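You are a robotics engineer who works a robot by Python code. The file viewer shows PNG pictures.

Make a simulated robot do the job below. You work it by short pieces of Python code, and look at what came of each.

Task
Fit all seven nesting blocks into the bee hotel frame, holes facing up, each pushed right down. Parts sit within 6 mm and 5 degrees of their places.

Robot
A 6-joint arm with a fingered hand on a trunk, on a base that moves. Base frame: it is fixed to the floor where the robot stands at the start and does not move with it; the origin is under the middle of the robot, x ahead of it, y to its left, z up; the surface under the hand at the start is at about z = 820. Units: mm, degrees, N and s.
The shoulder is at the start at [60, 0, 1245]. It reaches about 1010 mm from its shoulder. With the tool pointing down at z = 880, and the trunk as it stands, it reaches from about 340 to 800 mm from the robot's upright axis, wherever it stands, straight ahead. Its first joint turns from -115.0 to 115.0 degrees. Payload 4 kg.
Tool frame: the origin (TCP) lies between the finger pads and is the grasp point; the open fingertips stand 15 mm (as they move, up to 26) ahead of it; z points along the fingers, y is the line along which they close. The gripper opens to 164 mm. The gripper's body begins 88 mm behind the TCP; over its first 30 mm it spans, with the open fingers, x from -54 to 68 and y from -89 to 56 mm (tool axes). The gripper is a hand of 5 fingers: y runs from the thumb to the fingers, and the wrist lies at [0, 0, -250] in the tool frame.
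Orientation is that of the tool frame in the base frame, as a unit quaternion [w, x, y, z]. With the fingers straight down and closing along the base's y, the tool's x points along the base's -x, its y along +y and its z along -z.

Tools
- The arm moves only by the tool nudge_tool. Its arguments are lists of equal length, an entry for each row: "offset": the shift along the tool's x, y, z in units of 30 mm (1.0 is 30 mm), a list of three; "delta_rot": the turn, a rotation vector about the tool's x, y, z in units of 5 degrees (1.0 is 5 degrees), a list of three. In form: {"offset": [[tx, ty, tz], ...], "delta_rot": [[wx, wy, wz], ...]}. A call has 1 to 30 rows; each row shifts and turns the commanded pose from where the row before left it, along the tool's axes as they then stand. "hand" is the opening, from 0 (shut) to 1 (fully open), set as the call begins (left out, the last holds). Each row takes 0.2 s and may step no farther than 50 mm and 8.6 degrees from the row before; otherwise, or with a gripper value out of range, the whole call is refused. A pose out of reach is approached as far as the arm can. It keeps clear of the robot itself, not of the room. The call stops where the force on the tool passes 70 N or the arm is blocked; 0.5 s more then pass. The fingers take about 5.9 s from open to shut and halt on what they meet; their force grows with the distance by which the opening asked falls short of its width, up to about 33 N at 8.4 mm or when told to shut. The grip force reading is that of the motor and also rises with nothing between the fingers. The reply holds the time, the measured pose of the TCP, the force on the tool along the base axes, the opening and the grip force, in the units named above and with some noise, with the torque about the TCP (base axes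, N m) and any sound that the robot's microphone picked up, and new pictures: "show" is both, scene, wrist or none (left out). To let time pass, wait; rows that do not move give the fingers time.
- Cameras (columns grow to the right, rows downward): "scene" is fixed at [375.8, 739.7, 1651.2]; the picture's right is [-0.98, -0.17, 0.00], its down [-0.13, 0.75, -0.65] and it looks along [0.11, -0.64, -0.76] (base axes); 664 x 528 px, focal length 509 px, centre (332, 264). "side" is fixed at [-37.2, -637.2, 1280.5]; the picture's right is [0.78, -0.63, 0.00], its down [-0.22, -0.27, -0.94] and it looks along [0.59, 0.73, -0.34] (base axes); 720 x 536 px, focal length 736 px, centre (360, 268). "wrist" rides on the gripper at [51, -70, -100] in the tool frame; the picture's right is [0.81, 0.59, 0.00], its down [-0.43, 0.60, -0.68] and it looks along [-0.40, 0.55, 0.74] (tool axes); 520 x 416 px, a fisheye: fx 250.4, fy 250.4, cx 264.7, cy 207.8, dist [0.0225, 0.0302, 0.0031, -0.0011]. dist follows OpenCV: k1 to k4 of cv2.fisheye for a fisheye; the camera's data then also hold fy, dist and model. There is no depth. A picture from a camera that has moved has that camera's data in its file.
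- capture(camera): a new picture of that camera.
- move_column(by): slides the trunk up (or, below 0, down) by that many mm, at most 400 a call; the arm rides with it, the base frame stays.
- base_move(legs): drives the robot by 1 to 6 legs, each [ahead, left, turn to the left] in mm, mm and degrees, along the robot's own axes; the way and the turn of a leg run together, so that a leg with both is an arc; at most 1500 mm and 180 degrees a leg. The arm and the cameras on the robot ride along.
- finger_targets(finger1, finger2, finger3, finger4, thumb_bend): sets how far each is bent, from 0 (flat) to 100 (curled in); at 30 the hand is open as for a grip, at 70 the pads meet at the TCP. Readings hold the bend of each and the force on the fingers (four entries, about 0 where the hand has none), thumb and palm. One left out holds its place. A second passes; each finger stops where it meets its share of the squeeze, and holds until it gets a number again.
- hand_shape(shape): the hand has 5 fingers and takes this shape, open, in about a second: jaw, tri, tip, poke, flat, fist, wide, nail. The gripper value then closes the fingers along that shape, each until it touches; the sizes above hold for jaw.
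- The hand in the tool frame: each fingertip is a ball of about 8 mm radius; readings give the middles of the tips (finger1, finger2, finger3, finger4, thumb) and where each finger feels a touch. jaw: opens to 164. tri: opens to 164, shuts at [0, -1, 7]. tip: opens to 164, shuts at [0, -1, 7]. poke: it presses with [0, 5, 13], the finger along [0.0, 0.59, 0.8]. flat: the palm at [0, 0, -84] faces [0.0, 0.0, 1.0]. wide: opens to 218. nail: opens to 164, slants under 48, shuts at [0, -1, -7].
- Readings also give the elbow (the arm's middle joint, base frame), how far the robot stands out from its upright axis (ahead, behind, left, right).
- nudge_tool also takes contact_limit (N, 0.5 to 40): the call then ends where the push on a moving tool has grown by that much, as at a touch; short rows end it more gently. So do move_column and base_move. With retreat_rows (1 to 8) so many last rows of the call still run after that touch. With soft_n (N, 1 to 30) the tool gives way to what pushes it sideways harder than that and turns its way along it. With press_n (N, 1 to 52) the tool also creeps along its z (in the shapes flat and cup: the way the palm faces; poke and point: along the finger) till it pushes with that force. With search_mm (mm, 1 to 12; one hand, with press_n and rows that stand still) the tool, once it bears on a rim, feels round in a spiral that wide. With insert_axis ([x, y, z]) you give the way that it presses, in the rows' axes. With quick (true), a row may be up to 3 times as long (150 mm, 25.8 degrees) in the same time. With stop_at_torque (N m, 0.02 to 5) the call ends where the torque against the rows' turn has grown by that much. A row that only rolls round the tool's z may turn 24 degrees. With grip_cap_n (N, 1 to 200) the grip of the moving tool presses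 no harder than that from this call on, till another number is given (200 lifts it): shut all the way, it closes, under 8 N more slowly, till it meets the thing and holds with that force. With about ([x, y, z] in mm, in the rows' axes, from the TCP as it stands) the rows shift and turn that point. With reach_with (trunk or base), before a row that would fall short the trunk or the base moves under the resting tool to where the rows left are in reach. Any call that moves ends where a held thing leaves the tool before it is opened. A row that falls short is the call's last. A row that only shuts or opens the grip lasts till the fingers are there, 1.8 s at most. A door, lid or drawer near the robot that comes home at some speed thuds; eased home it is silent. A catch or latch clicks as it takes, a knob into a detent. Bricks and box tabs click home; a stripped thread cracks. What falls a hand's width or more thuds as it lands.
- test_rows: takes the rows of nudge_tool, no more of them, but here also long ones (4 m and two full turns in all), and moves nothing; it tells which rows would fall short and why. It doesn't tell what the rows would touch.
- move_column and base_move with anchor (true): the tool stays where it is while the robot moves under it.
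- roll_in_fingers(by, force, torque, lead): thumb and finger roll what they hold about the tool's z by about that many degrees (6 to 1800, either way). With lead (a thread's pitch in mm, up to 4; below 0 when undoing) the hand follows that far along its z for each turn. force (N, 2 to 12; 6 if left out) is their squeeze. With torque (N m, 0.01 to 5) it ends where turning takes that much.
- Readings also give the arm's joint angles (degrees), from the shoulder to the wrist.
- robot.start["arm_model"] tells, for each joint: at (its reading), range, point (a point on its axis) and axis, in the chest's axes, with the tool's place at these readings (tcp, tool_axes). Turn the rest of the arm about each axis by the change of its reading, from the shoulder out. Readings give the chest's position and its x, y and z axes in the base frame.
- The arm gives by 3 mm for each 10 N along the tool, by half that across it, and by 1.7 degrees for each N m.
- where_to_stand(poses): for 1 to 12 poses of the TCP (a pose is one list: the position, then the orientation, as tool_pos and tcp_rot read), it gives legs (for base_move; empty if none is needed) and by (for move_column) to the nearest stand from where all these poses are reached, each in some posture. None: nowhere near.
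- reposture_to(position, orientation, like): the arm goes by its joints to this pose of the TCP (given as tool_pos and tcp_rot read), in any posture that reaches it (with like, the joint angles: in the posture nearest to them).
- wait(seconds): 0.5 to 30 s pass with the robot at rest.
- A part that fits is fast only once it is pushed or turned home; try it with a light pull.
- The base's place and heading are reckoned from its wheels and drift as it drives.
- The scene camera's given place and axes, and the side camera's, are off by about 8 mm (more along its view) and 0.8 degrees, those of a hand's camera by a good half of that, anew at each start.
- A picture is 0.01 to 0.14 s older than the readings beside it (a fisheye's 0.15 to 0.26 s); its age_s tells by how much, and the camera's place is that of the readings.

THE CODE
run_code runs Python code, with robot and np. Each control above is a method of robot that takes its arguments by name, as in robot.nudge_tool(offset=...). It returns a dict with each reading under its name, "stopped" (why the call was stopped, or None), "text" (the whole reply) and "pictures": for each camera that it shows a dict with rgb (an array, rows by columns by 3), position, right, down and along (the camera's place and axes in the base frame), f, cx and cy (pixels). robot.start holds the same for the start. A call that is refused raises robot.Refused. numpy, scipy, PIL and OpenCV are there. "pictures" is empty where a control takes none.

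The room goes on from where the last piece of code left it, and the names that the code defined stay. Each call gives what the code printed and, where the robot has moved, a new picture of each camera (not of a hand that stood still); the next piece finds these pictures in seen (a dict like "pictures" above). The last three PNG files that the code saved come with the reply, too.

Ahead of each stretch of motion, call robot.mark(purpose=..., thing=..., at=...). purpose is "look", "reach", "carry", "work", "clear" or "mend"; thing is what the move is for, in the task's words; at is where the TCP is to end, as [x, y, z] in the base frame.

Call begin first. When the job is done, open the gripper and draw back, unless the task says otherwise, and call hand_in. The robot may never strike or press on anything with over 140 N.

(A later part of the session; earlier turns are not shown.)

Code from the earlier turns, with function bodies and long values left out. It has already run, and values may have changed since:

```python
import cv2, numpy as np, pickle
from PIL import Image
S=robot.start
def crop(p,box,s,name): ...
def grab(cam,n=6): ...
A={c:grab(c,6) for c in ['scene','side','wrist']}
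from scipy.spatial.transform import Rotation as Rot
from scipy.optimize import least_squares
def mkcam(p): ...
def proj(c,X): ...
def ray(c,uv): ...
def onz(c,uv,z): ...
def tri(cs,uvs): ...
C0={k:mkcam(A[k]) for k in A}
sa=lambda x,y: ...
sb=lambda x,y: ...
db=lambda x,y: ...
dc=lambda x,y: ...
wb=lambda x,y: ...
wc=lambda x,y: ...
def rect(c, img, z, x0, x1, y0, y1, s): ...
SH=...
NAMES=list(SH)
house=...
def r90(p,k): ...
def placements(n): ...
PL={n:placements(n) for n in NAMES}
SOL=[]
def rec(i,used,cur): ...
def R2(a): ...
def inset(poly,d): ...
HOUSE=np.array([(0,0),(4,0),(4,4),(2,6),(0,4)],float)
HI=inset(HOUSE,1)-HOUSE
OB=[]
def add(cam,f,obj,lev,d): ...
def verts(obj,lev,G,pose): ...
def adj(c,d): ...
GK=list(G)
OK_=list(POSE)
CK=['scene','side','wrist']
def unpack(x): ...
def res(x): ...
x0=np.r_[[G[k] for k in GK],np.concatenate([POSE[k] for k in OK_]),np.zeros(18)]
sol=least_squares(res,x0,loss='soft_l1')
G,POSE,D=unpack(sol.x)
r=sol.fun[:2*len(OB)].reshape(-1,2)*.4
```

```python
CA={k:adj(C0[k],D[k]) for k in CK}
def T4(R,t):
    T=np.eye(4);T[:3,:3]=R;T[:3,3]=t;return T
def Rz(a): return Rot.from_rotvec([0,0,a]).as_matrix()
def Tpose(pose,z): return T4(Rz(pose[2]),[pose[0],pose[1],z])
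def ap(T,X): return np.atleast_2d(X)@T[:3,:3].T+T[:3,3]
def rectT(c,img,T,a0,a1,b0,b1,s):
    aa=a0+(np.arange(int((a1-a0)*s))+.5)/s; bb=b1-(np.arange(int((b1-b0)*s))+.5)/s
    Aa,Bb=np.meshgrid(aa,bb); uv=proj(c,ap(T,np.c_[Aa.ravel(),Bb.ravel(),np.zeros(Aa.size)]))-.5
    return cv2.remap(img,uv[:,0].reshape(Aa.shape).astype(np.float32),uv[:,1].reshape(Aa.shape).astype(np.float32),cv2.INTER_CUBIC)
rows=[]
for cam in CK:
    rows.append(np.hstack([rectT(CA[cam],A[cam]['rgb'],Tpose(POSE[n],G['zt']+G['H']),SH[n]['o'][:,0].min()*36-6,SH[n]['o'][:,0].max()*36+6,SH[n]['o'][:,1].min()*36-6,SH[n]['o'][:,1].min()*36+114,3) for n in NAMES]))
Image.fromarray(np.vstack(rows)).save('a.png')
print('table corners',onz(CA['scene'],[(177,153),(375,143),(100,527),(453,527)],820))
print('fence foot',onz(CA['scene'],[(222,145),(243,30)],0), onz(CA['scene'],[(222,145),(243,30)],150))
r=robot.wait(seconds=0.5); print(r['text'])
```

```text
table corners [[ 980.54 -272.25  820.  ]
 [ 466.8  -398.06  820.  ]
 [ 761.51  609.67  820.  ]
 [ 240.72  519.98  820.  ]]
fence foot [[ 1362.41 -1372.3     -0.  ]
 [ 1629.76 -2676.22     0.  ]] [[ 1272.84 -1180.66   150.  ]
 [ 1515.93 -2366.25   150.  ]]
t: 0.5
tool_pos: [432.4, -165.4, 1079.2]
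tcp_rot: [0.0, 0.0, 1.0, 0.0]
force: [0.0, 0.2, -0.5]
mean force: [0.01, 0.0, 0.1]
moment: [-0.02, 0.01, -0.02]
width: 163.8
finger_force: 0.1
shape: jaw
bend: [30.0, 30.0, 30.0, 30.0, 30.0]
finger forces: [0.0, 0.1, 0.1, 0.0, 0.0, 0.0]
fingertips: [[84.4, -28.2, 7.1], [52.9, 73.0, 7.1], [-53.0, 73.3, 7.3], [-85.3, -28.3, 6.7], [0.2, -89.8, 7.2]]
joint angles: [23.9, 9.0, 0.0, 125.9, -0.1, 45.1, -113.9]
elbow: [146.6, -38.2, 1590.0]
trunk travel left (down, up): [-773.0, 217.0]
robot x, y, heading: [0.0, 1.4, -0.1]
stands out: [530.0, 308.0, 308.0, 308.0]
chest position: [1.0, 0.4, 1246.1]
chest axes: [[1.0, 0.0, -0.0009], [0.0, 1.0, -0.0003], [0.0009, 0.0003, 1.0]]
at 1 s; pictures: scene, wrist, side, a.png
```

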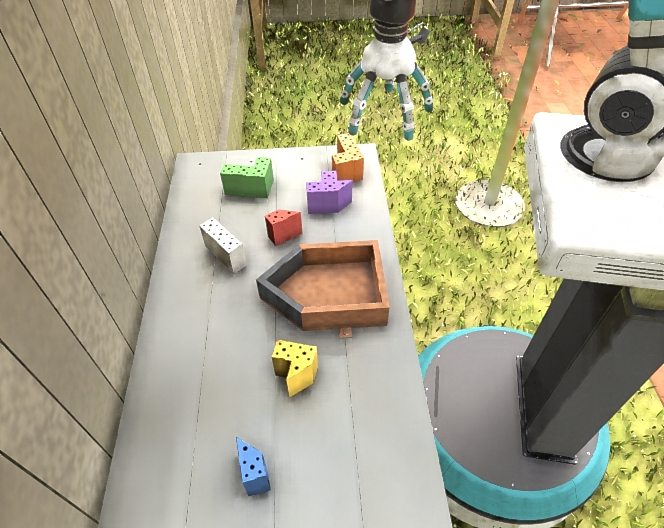

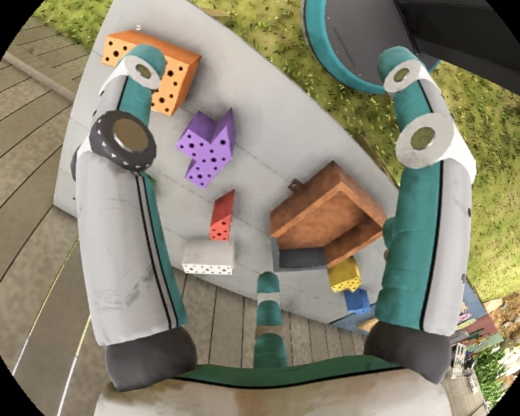

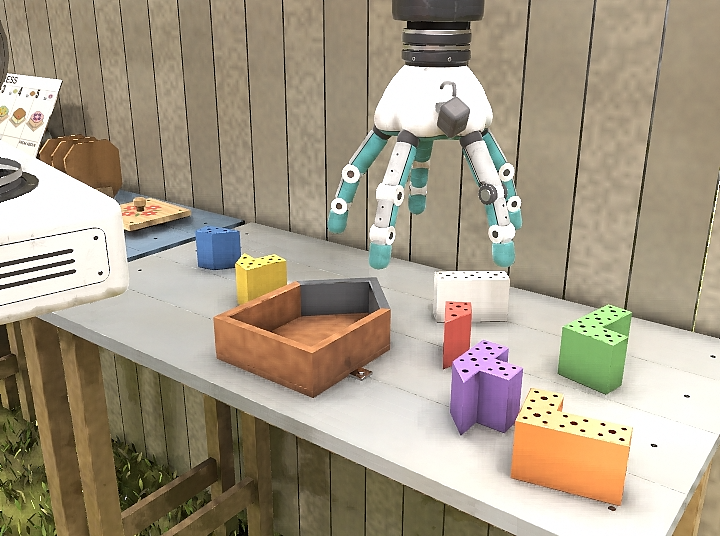

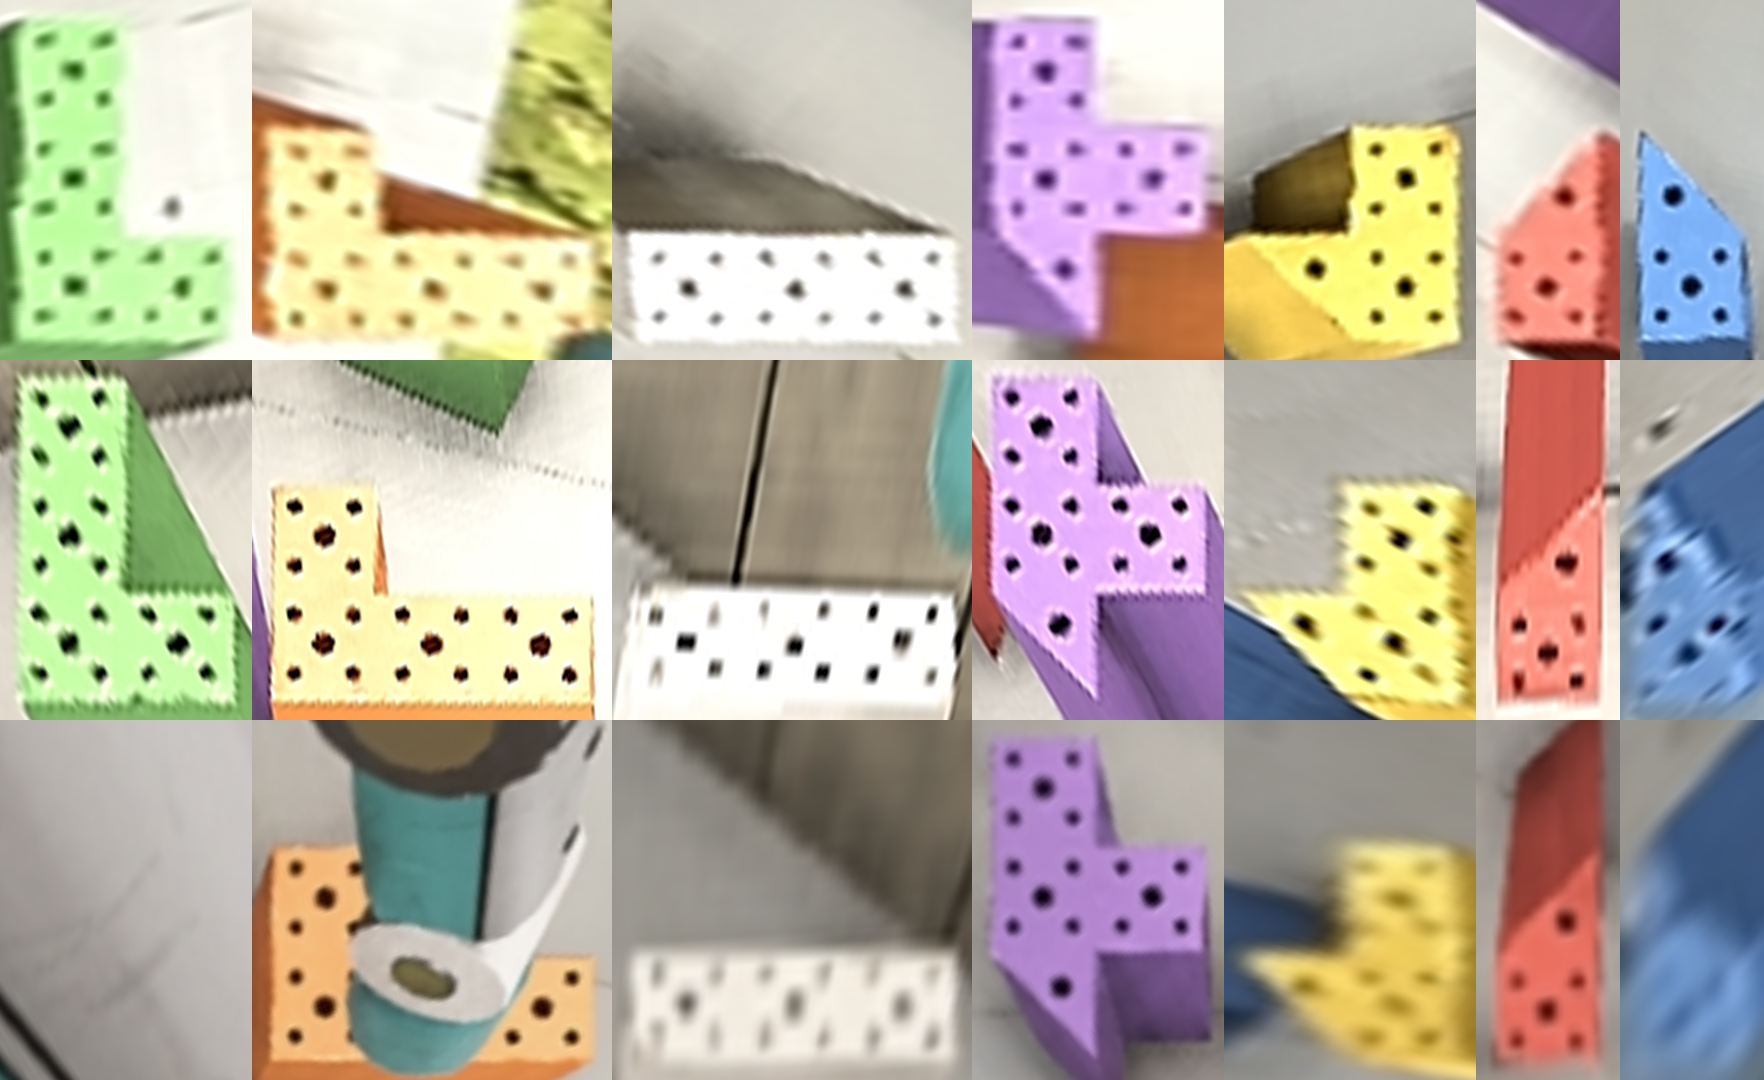

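```python
print(seen['wrist']['position'],r['tool_pos'],repr(r['tcp_rot']),list(r['tcp_rot']),list(seen['wrist']['along']))
LAST=r
def q2R(q): return Rot.from_quat([q[1],q[2],q[3],q[0]]).as_matrix()
def R2q(R):
    q=Rot.from_matrix(R).as_quat(); return [q[3],q[0],q[1],q[2]]
RD=np.diag([-1.,1,-1])
def Rphi(phi): return Rz(np.radians(phi-90))@RD   # phi: heading of tool y
def phi_of(R,near=0):
    a=np.degrees(np.arctan2(R[1,1],R[0,1])); return a+360*np.round((near-a)/360)
def Ttool(r): return T4(q2R(r['tcp_rot']),r['tool_pos'])
TGT={n:p[:3] for n,p in SOL[0].items()}
def Tnom(n): # block in frame coords
    k,tx,ty=TGT[n]; return T4(Rz(k*np.pi/2),[tx*36,ty*36,0])
# grasp: TCP in block coords, heading of tool y in block coords
GR={'white':((54,20.7),90),'orange':((52,15.3),-90),'green':((15.3,52),180),'purple':((40.6,4.6),45),'yellow':((4.6,40.6),45),'red':((20.7,25),0),'blue':((15.3,25),180)}
for n in GR:
    g,h=GR[n]
    p1=ap(Tpose(POSE[n],0),[*g,0])[0]; f1=np.degrees(POSE[n][2])+h
    p2=ap(Tpose(POSE['F'],0)@Tnom(n),[*g,0])[0]; f2=np.degrees(POSE['F'][2])+90*TGT[n][0]+h
    ps=[[p[0],p[1],z,*R2q(Rphi(f))] for p,f in ((p1,f1),(p2,f2)) for z in (890,1000)]
    w=robot.where_to_stand(poses=[[float(v) for v in p] for p in ps])
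    print(n,p1[:2],round(f1,1),p2[:2],round(f2,1),w['text'])
```

```text
[ 382.9 -234.4 1178.4] [432.4, -165.4, 1079.2] [0.0, 0.0, 1.0, 0.0] [0.0, 0.0, 1.0, 0.0] [np.float64(0.3971), np.float64(0.548), np.float64(-0.7363)]
white [741.5   58.99] 53.3 [423.76 121.61] 13.8 legs: [[75.0, 0.0, 0.0]]
by: 0.0
orange [ 515.04 -282.92] -153.0 [467.78  93.3 ] 13.8 legs: []
by: 0.0
green [ 748.9 -151.2] 92.4 [493.2  140.74] 373.8 legs: [[150.0, 0.0, 0.0]]
by: 0.0
purple [ 533.33 -155.26] -31.7 [550.82 101.96] 148.8 legs: []
by: 0.0
yellow [531.62 318.38] -46.9 [535.83 162.95] 238.8 legs: []
by: 0.0
red [632.32 -15.51] 134.5 [568.42 154.38] -76.2 legs: []
by: 0.0
blue [549.97 501.4 ] 24.7 [575.72 124.66] 103.8 legs: [[75.0, 75.0, 0.0]]
by: 0.0
at 1 s; pictures: scene, wrist, side
```

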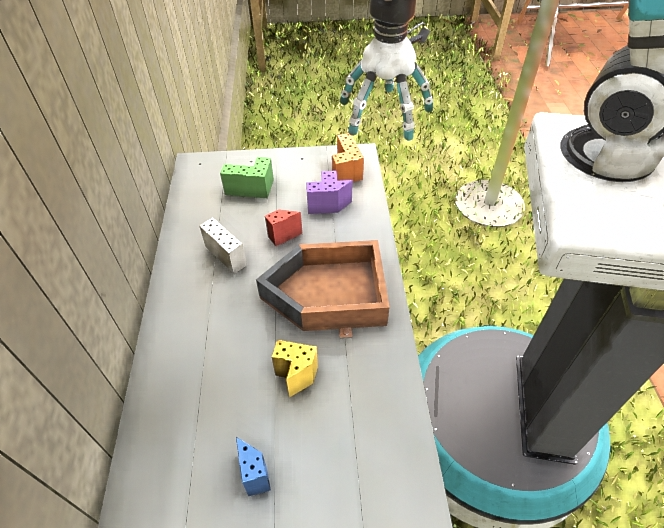

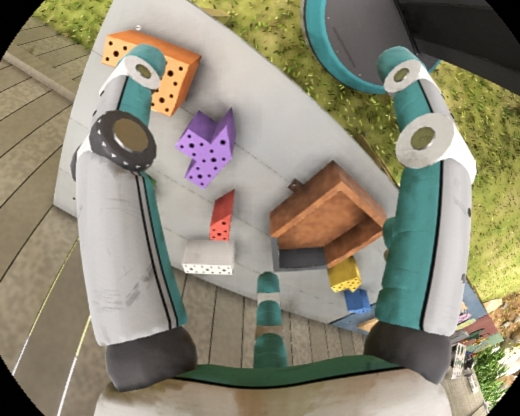

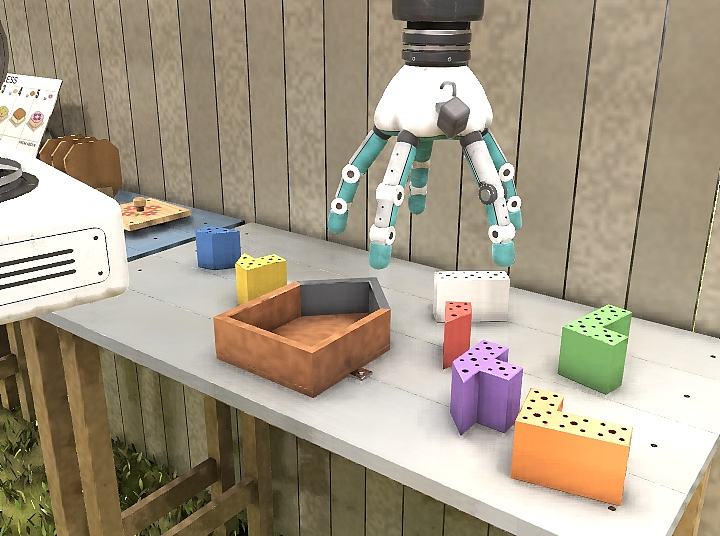

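```python
def rows_from(T0,Ts):
    off=[];rot=[];T=T0
    for U in Ts:
        off.append((T[:3,:3].T@(U[:3,3]-T[:3,3])/30).tolist()); rot.append((np.degrees(Rot.from_matrix(T[:3,:3].T@U[:3,:3]).as_rotvec())/5).tolist()); T=U
    return off,rot
for n,p,f in [('white',(741.5,59),53.3),('green',(748.9,-151.2),92.4),('blue',(550,501.4),24.7)]:
    off,rot=rows_from(Ttool(LAST),[T4(Rphi(f),[*p,z]) for z in (890,920,950,965,980,1000)])
    print(n,robot.test_rows(offset=off,delta_rot=rot)['text'])
AM=S['arm_model']
def fk(q):
    T=np.eye(4)
    for i in range(7):
        ax=np.array(AM['axis'][i],float)
        if np.linalg.norm(ax)<.5: continue
        R=Rot.from_rotvec(ax/np.linalg.norm(ax)*np.radians(q[i]-AM['at'][i])).as_matrix(); p=np.array(AM['point'][i])
        T=T@T4(R,p-R@p)
    return T@T4(np.array(AM['tool_axes']).T,AM['tcp'])
def ik(T,h=0,q0=None):
    q0=np.array(AM['at']) if q0 is None else q0
    q0=q0.copy(); az=np.degrees(np.arctan2(T[1,3],T[0,3]-60)); q0[0]=-az; q0[6]=az-phi_of(T[:3,:3],az)
    def f(q):
        U=fk(q); return np.r_[U[:3,3]+[1,.4,1246.1+h]-T[:3,3],300*Rot.from_matrix(U[:3,:3].T@T[:3,:3]).as_rotvec(),q[2]]
    s=least_squares(f,q0); return s.x,round(np.linalg.norm(s.fun),1)
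for h in (0,50,100,150):
    for p,f in [((748.9,-151.2,890),92),((748.9,-151.2,990),92),((550,501,990),25),((424,121,900),14),((424,121,990),14)]:
        print(h,p,*ik(T4(Rphi(f),p),h))
```

```text
white every row is in reach
fingertips at the last pose, as now bent (base frame): [[657.0, 87.0, 993.0], [743.0, 149.0, 993.0], [828.0, 86.0, 993.0], [793.0, -14.0, 993.0], [688.0, -13.0, 993.0]]
green every row is in reach
fingertips at the last pose, as now bent (base frame): [[665.0, -183.0, 993.0], [693.0, -81.0, 993.0], [799.0, -76.0, 993.0], [835.0, -176.0, 993.0], [753.0, -241.0, 993.0]]
blue every row is in reach
fingertips at the last pose, as now bent (base frame): [[489.0, 567.0, 993.0], [594.0, 580.0, 993.0], [638.0, 484.0, 993.0], [560.0, 412.0, 993.0], [468.0, 464.0, 993.0]]
0 (748.9, -151.2, 890) [  12.39   70.47    0.     52.65   -0.03   56.92 -104.37] 0.0
0 (748.9, -151.2, 990) [  12.38   60.62   -0.     55.97   -0.03   63.45 -104.37] 0.0
0 (550, 501, 990) [-45.64  59.67   0.    57.76   0.03  62.62  20.62] 0.0
0 (424, 121, 900) [-18.39  32.6    0.   129.6    0.    17.85   4.39] 0.0
0 (424, 121, 990) [-18.39  18.13  -0.   131.7    0.    30.22   4.39] 0.0
50 (748.9, -151.2, 890) [  12.39   76.64    0.     48.47   -0.03   54.93 -104.37] 0.0
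50 (748.9, -151.2, 990) [  12.39   65.16   -0.     55.07   -0.03   59.81 -104.37] 0.0
50 (550, 501, 990) [-45.64  64.22   0.    56.88   0.03  58.95  20.62] 0.0
50 (424, 121, 900) [-18.39  41.05   0.   126.9    0.    12.1    4.39] 0.0
50 (424, 121, 990) [-18.39  25.99  -0.   130.98   0.    23.08   4.39] 0.0
100 (748.9, -151.2, 890) [  12.39   83.97    0.     41.91   -0.03   54.16 -104.37] 0.0
100 (748.9, -151.2, 990) [  12.39   70.47    0.     52.65   -0.03   56.92 -104.37] 0.0
100 (550, 501, 990) [-45.64  69.51  -0.    54.54   0.03  56.    20.62] 0.0
100 (424, 121, 900) [-18.39  49.54  -0.   123.19   0.     7.32   4.39] 0.0
100 (424, 121, 990) [-18.39  34.28   0.   129.14   0.    16.63   4.39] 0.0
150 (748.9, -151.2, 890) [  12.39   93.58    0.     30.81   -0.03   55.66 -104.38] 0.0
150 (748.9, -151.2, 990) [  12.39   76.64   -0.     48.47   -0.03   54.93 -104.37] 0.0
150 (550, 501, 990) [-45.64  75.61   0.    50.53   0.03  53.9   20.62] 0.0
150 (424, 121, 900) [-18.39  57.93  -0.   118.53   0.01   3.59   4.38] 0.0
150 (424, 121, 990) [-18.39  42.75   0.   126.24   0.    11.06   4.39] 0.0
at 1 s; pictures: scene, wrist, side
```

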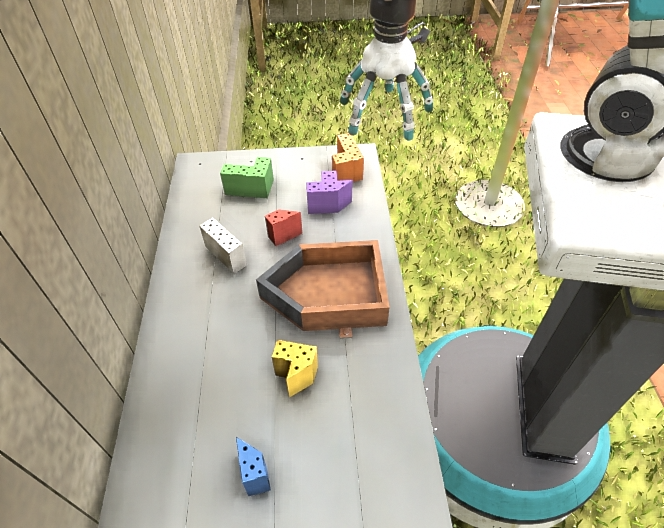

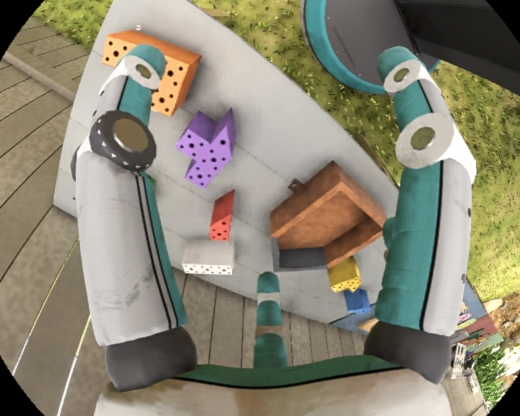

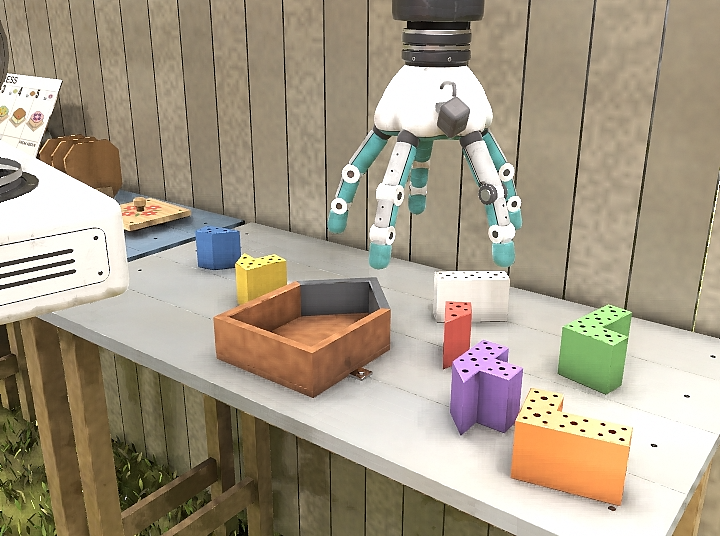

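```python
CMD=T4(Rphi(90),[432.45,-165.5,1079.05]); PHI=90.
LOG=[]
def brief(r):
    T=Ttool(r); tilt=np.degrees(T[:2,2])
    print('t',r['t'],'stop',r['stopped'],'pos',r['tool_pos'],'phi %.2f'%phi_of(T[:3,:3],PHI),'tilt',tilt,'| err',T[:3,3]-CMD[:3,3],'F',r['force'],'M',r['moment'],'w',r['width'],'ff',r['finger_force'],r['finger forces'])
    for l in r['text'].split('\n'):
        if any(k in l for k in ('sound','touch','mean','heard')): print('   ',l)
def run(Ts,**kw):
    global CMD,LAST,PHI
    off,rot=rows_from(CMD,Ts)
    r=robot.nudge_tool(offset=off,delta_rot=rot,**kw); LAST=r; LOG.append((Ts[-1],r))
    for U in Ts: PHI=phi_of(U[:3,:3],PHI)
    CMD=Ts[-1].copy(); brief(r)
    if r['stopped']: CMD=Ttool(r)
    return r
def path(wps,v=40,w=8,rad=40,ramp=2.5,nmin=1,Rend=None):
    # wps: list of (x,y,z,phi); rounded corners, eased ends
    P=[np.r_[CMD[:3,3],PHI]]+[np.array(p,float) for p in wps]
    ln=lambda d:max(np.linalg.norm(d[:3])/v,abs(d[3])/w)
    pts=[P[0]]
    for i in range(1,len(P)-1):
        a,b,c=P[i-1],P[i],P[i+1]
        fa=min(1 if i==1 else .5,rad/v/max(ln(a-b),1e-9)); fc=min(1 if i==len(P)-2 else .5,rad/v/max(ln(c-b),1e-9))
        p0=b+(a-b)*fa;p2=b+(c-b)*fc
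        pts+=[(1-t)**2*p0+2*t*(1-t)*b+t*t*p2 for t in np.linspace(0,1,15)]
    pts.append(P[-1]); pts=np.array(pts)
    s=np.r_[0,np.cumsum([ln(d)+1e-9 for d in np.diff(pts,axis=0)])]
    n=nmin
    while True:
        k=np.arange(n); wt=np.minimum(1,np.minimum(k+1,n-k)/ramp)
        if wt.sum()>=s[-1]: break
        n+=1
    u=np.cumsum(wt)/wt.sum(); Q=np.array([np.interp(u*s[-1],s,pts[:,j]) for j in range(4)]).T
    e0=Rot.from_matrix(Rphi(PHI).T@CMD[:3,:3]).as_rotvec(); e1=np.zeros(3) if Rend is None else Rot.from_matrix(Rphi(P[-1][3]).T@Rend).as_rotvec()
    return [T4(Rphi(q[3])@Rot.from_rotvec(e0*(1-t)+e1*t).as_matrix(),q[:3]) for q,t in zip(Q,u)]
robot.mark(purpose='reach',thing='white nesting block',at=[741.5,59,893])
r=robot.hand_shape(shape='tri'); print(r['fingertips'],r['bend'],r['tool_pos'])
Ts=path([(741.5,59,985,53.3),(741.5,59,935,53.3)],nmin=15,v=35); print(len(Ts))
r=run(Ts,hand=60/164); print(r['text'])
```

```text
[[108.2, -35.1, -6.8], [52.9, 73.0, 7.1], [-53.0, 73.3, 7.3], [-108.3, -35.1, -7.6], [0.2, -89.8, 7.2]] [10.0, 30.0, 30.0, 10.0, 22.0] [432.5, -165.4, 1079.3]
15
t 5.6 stop None pos [741.3, 58.5, 934.9] phi 53.42 tilt [ 0.   -0.36] | err [-0.2 -0.5 -0.1] F [-0.3, 0.4, -0.2] M [0.04, -0.03, -0.02] w 58.7 ff 0.0 [0.0, 0.0, 0.0, 0.0, 0.1, 0.1]
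t: 5.6
tool_pos: [741.3, 58.5, 934.9]
tcp_rot: [0.001, 0.314, 0.95, -0.003]
force: [-0.3, 0.4, -0.2]
moment: [0.04, -0.03, -0.02]
width: 58.7
finger_force: 0.0
shape: tri
bend: [0.0, 55.0, 55.0, 0.0, 56.0]
finger forces: [0.0, 0.0, 0.0, 0.0, 0.1, 0.1]
fingertips: [[111.0, -36.2, -10.1], [22.2, 30.9, 6.6], [-23.2, 30.2, 6.7], [-111.9, -35.6, -9.9], [-0.3, -37.8, 7.2]]
joint angles: [-5.0, 60.7, 0.0, 63.7, -0.3, 55.5, -48.2]
elbow: [387.3, 28.2, 1384.3]
joints allow a turn about the tool's z of: [220.0, -120.0]
trunk travel left (down, up): [-773.0, 217.0]
robot x, y, heading: [0.0, 1.4, -0.1]
stands out: [823.0, 308.0, 308.0, 308.0]
chest position: [3.5, 1.1, 1245.0]
chest axes: [[1.0, 0.0, -0.0023], [0.0, 1.0, -0.001], [0.0023, 0.001, 1.0]]
at 6 s; pictures: scene, wrist, side
```

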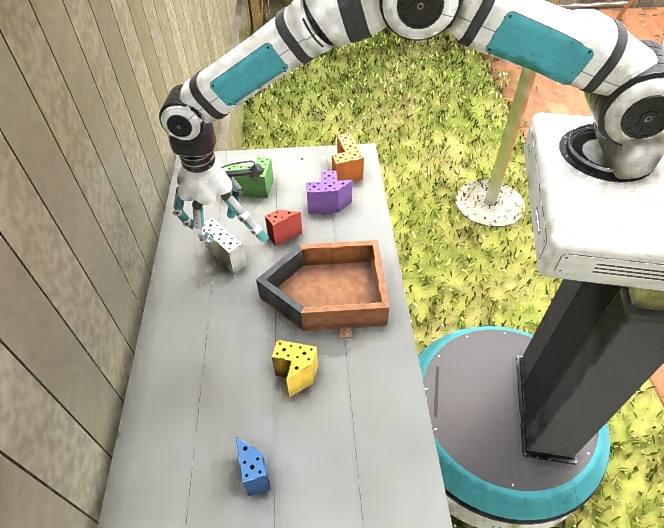

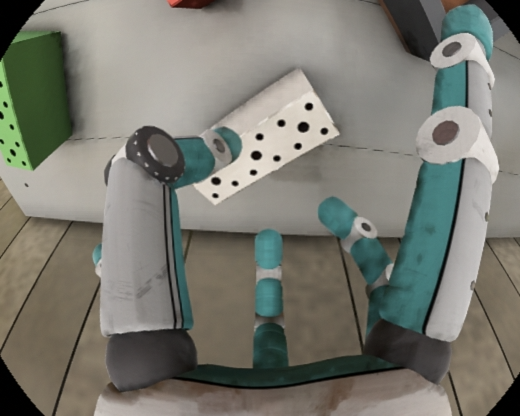

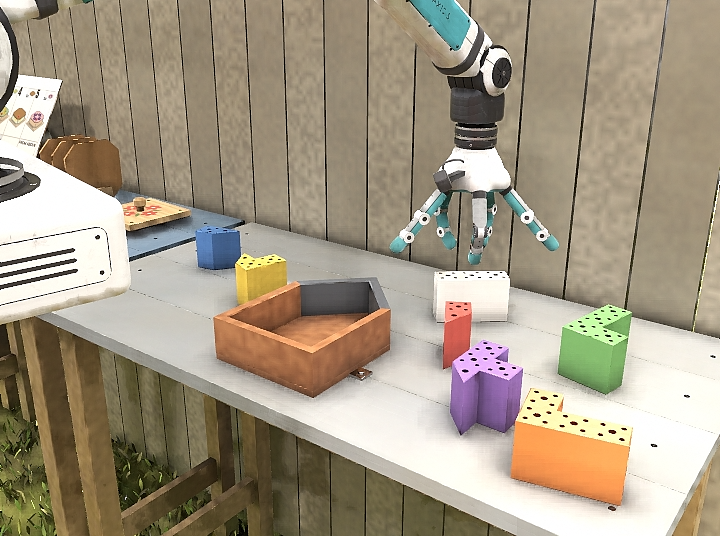

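```python
from scipy import ndimage as ndi
from matplotlib.path import Path as MPath
```

```text
Traceback (most recent call last):
  File "code10", line 3, in <module>
    from matplotlib.path import Path as MPath
ModuleNotFoundError: No module named 'matplotlib'
at 6 s; pictures: none, as the robot has not moved
```

```python
from scipy import ndimage as ndi
G['h']=9.8; G['dz']=0.2; G['p']=36.
def holes(n,G):
    p=G['p'];h=G['h'];L=[];rad=[]
    for c in SH[n]['cells']:
        m=(np.array(c)+.5)*p; L.append(m);rad.append(3.8)
        for d in ((1,1),(-1,1),(-1,-1),(1,-1)): L.append(m+h*np.array(d));rad.append(2.4)
    for c,d in SH[n]['half']:
        L.append((np.array(c)+.5+np.array(d)/6)*p);rad.append(3.8)
    return np.c_[np.array(L),np.full(len(L),G['dz'])],np.array(rad)
# object frames have their origin on the TOP face
def lverts(obj,lev,G):
    if obj=='F':
        L=HOUSE*G['p']-HI*(G['cl']+(G['w'] if lev[0]=='o' else 0)); z=0 if lev[1]=='t' else (G['fl'] if lev[0]=='i' else 0)-G['FH']
    else:
        L=SH[obj]['o']*G['p']+SH[obj]['oi']*G['s']; z=0 if lev=='t' else -G['H']
    return np.c_[L,np.full(len(L),z)]
def samp(img,uv,order=1):
    uv=np.asarray(uv); 
    return np.stack([ndi.map_coordinates(img[...,k],[uv[...,1]-.5,uv[...,0]-.5],order=order,mode='nearest') for k in range(3)],-1)
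def find_holes(c,img,n,T,search=4.0,minpx=0.55):
    img=img.astype(np.float32); Hs,rad=holes(n,G); out=[]
    g=np.arange(-11,11.01,.25); Aa,Bb=np.meshgrid(g,g)
    for i,(h,r) in enumerate(zip(Hs,rad)):
        u=proj(c,ap(T,[h,h+[1,0,0],h+[0,1,0]]))
        if not(4<u[0,0]<img.shape[1]-4 and 4<u[0,1]<img.shape[0]-4): continue
        if ((ap(T,h)[0]-c['t'])@c['R'][:,2])<20: continue
        sv=np.linalg.svd(u[1:]-u[0])[1]
        if sv[1]*r<minpx: continue
        uv=proj(c,ap(T,np.c_[Aa.ravel()+h[0],Bb.ravel()+h[1],np.full(Aa.size,h[2])])).reshape(*Aa.shape,2)
        col=samp(img,uv); I=col.mean(-1)
        dog=ndi.gaussian_filter(I,r*4*.6)-ndi.gaussian_filter(I,r*4*1.1)
        dd=np.where(np.hypot(Aa,Bb)<=search,dog,1e9); k=np.unravel_index(dd.argmin(),dd.shape); m=np.array([Aa[k],Bb[k]])
        if np.hypot(*m)>search-.3: continue
        ro=r+min(2.6,.6+1.2/sv[1]); ok=True
        for it in range(4):
            d=np.hypot(Aa-m[0],Bb-m[1]); ring=(d>ro)&(d<ro+.9); bg=np.median(I[ring]); lo=I[d<r].min()
            if bg-lo<25: ok=False;break
            wt=np.clip((bg-I)/(bg-lo)-.15,0,.7)*(d<ro); m=np.array([(wt*Aa).sum(),(wt*Bb).sum()])/wt.sum()
        if not ok: continue
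        ur=uv[ring]
        if ur.min()<0 or ur[:,0].max()>img.shape[1] or ur[:,1].max()>img.shape[0]: continue
        if (bg-np.percentile(I[ring],4))>.25*(bg-lo): continue
        if sv[1]*r>1.8 and lo>.5*bg: continue
        area=((I<(bg+lo)/2)&(d<ro)).sum()/16
        if sv[1]*r>1.8 and not(.6<area/(np.pi*r*r)<1.5): continue
        out.append((i,proj(c,ap(T,h+[m[0],m[1],0]))[0],m,np.sqrt(area/np.pi)))
    return out
def prisms(Ts):
    out=[]
    for n,T in Ts.items():
        if n=='F':
            o=lverts('F','ot',G)[:,:2];i_=lverts('F','it',G)[:,:2]
            for k in range(5): out.append((T,np.array([o[k],o[(k+1)%5],i_[(k+1)%5],i_[k]]),-G['FH'],0))
        else: out.append((T,lverts(n,'t',G)[:,:2],-G['H'],0))
    return out
def inpoly(P,poly):
    ins=np.zeros(len(P),bool)
    for a,b in zip(poly,np.roll(poly,-1,0)):
        ins^=((a[1]>P[:,1])!=(b[1]>P[:,1]))&(P[:,0]<(b[0]-a[0])*(P[:,1]-a[1])/(b[1]-a[1]+1e-12)+a[0])
    return ins
def visible(c,X,prs,eps=.6):
    X=np.atleast_2d(X); vis=np.ones(len(X),bool)
    for T,poly,z0,z1 in prs:
        Ti=np.linalg.inv(T); P=ap(Ti,X); Dv=ap(Ti,c['t'])-P; L=np.linalg.norm(Dv,axis=1); Dv/=L[:,None]
        t=(z1-P[:,2])/Dv[:,2]; vis&=~((t>eps)&(t<L)&inpoly(P[:,:2]+Dv[:,:2]*t[:,None],poly))
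        for a,b in zip(poly,np.roll(poly,-1,0)):
            e=b-a; nn=np.array([e[1],-e[0]]); t=((a-P[:,:2])@nn)/(Dv[:,:2]@nn+1e-12); Q=P+Dv*t[:,None]; s=(Q[:,:2]-a)@e/(e@e)
            vis&=~((t>eps)&(t<L)&(s>0)&(s<1)&(Q[:,2]>z0)&(Q[:,2]<z1))
    return vis
def edges_of(n):
    E=[]
    if n=='F':
        for k in range(5):
            for l in ('ot','it','ob','ib'): E.append((l,k,l,(k+1)%5))
            E.append(('ot',k,'ob',k))
        E+= [('it',2,'ib',2),('it',4,'ib',4)]
    else:
        m=len(SH[n]['o'])
        for k in range(m): E+=[('t',k,'t',(k+1)%m),('b',k,'b',(k+1)%m),('t',k,'b',k)]
    return E
def overlay(c,img,Ts,name,box=None,s=3,pts=None):
    box=box or (0,0,img.shape[1],img.shape[0])
    im=np.array(Image.fromarray(img).crop(box).resize(((box[2]-box[0])*s,(box[3]-box[1])*s),Image.BICUBIC)); prs=prisms(Ts)
    for n,T in Ts.items():
        X=[ap(T,np.linspace(lverts(n,e[0],G)[e[1]],lverts(n,e[2],G)[e[3]],int(np.linalg.norm(lverts(n,e[0],G)[e[1]]-lverts(n,e[2],G)[e[3]])/2.5))) for e in edges_of(n)]
        if n!='F': X.append(ap(T,holes(n,G)[0]))
        X=np.vstack(X); X=X[visible(c,X,prs)&((X-c['t'])@c['R'][:,2]>10)]
        if len(X)==0: continue
        for u in (proj(c,X)-box[:2])*s-.5:
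            if abs(u).max()<5000: cv2.circle(im,(int(u[0]*16),int(u[1]*16)),14,(0,255,255) if n=='F' else (255,0,255),-1,cv2.LINE_AA,4)
    if pts is not None and len(pts):
        for u in (np.array(pts)-box[:2])*s-.5: cv2.circle(im,(int(u[0]*16),int(u[1]*16)),50,(0,255,0),1,cv2.LINE_AA,4)
    Image.fromarray(im).save(name)
TW={n:Tpose(POSE[n],G['zt']+(G['FH'] if n=='F' else G['H'])) for n in POSE}
W1=grab('wrist',3); c=adj(mkcam(W1),D['wrist'])
for n in ('white','green'):
    hs=find_holes(c,W1['rgbf'],n,TW[n],search=6)
    for h in hs: print(n,h)
overlay(c,W1['rgb'],TW,'a.png',pts=proj(c,ap(Ttool(LAST),LAST['fingertips'])))
overlay(CA['side'],seen['side']['rgb'],TW,'b.png',box=(370,130,580,340),s=5,pts=proj(CA['side'],ap(Ttool(LAST),LAST['fingertips'])))
print(np.linalg.inv(Ttool(LAST))@T4(mkcam(W1)['R'],W1['position']))
```

```text
white (0, array([303.4 , 127.23]), array([2.91, 0.35]), np.float64(3.661803374772078))
white (1, array([298.01, 146.31]), array([3.29, 0.54]), np.float64(2.4184590462993483))
white (2, array([324.38, 131.31]), array([2.67, 0.64]), np.float64(2.4225685803530186))
white (3, array([309.02, 106.73]), array([2.57, 0.12]), np.float64(2.4430125595145995))
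white (4, array([281.38, 123.33]), array([ 3.22, -0.05]), np.float64(2.410218957450584))
white (5, array([256.35, 155.57]), array([4.  , 0.13]), np.float64(3.5849353766379872))
white (6, array([253.47, 172.56]), array([4.28, 0.39]), np.float64(2.3769729657196956))
white (7, array([276.95, 158.51]), array([3.76, 0.42]), np.float64(2.368588555234807))
white (8, array([259.64, 136.96]), array([ 3.65, -0.15]), np.float64(2.4060883306661234))
white (11, array([215.43, 195.75]), array([5.18, 0.16]), np.float64(2.2611617692741794))
white (12, array([235.08, 183.54]), array([4.79, 0.19]), np.float64(2.2960852531905327))
[[   0.81   -0.43   -0.4    51.49]
 [   0.59    0.6     0.55  -69.89]
 [  -0.     -0.68    0.74 -100.54]
 [   0.      0.      0.      1.  ]]
at 6 s; pictures: a.png, b.png
```

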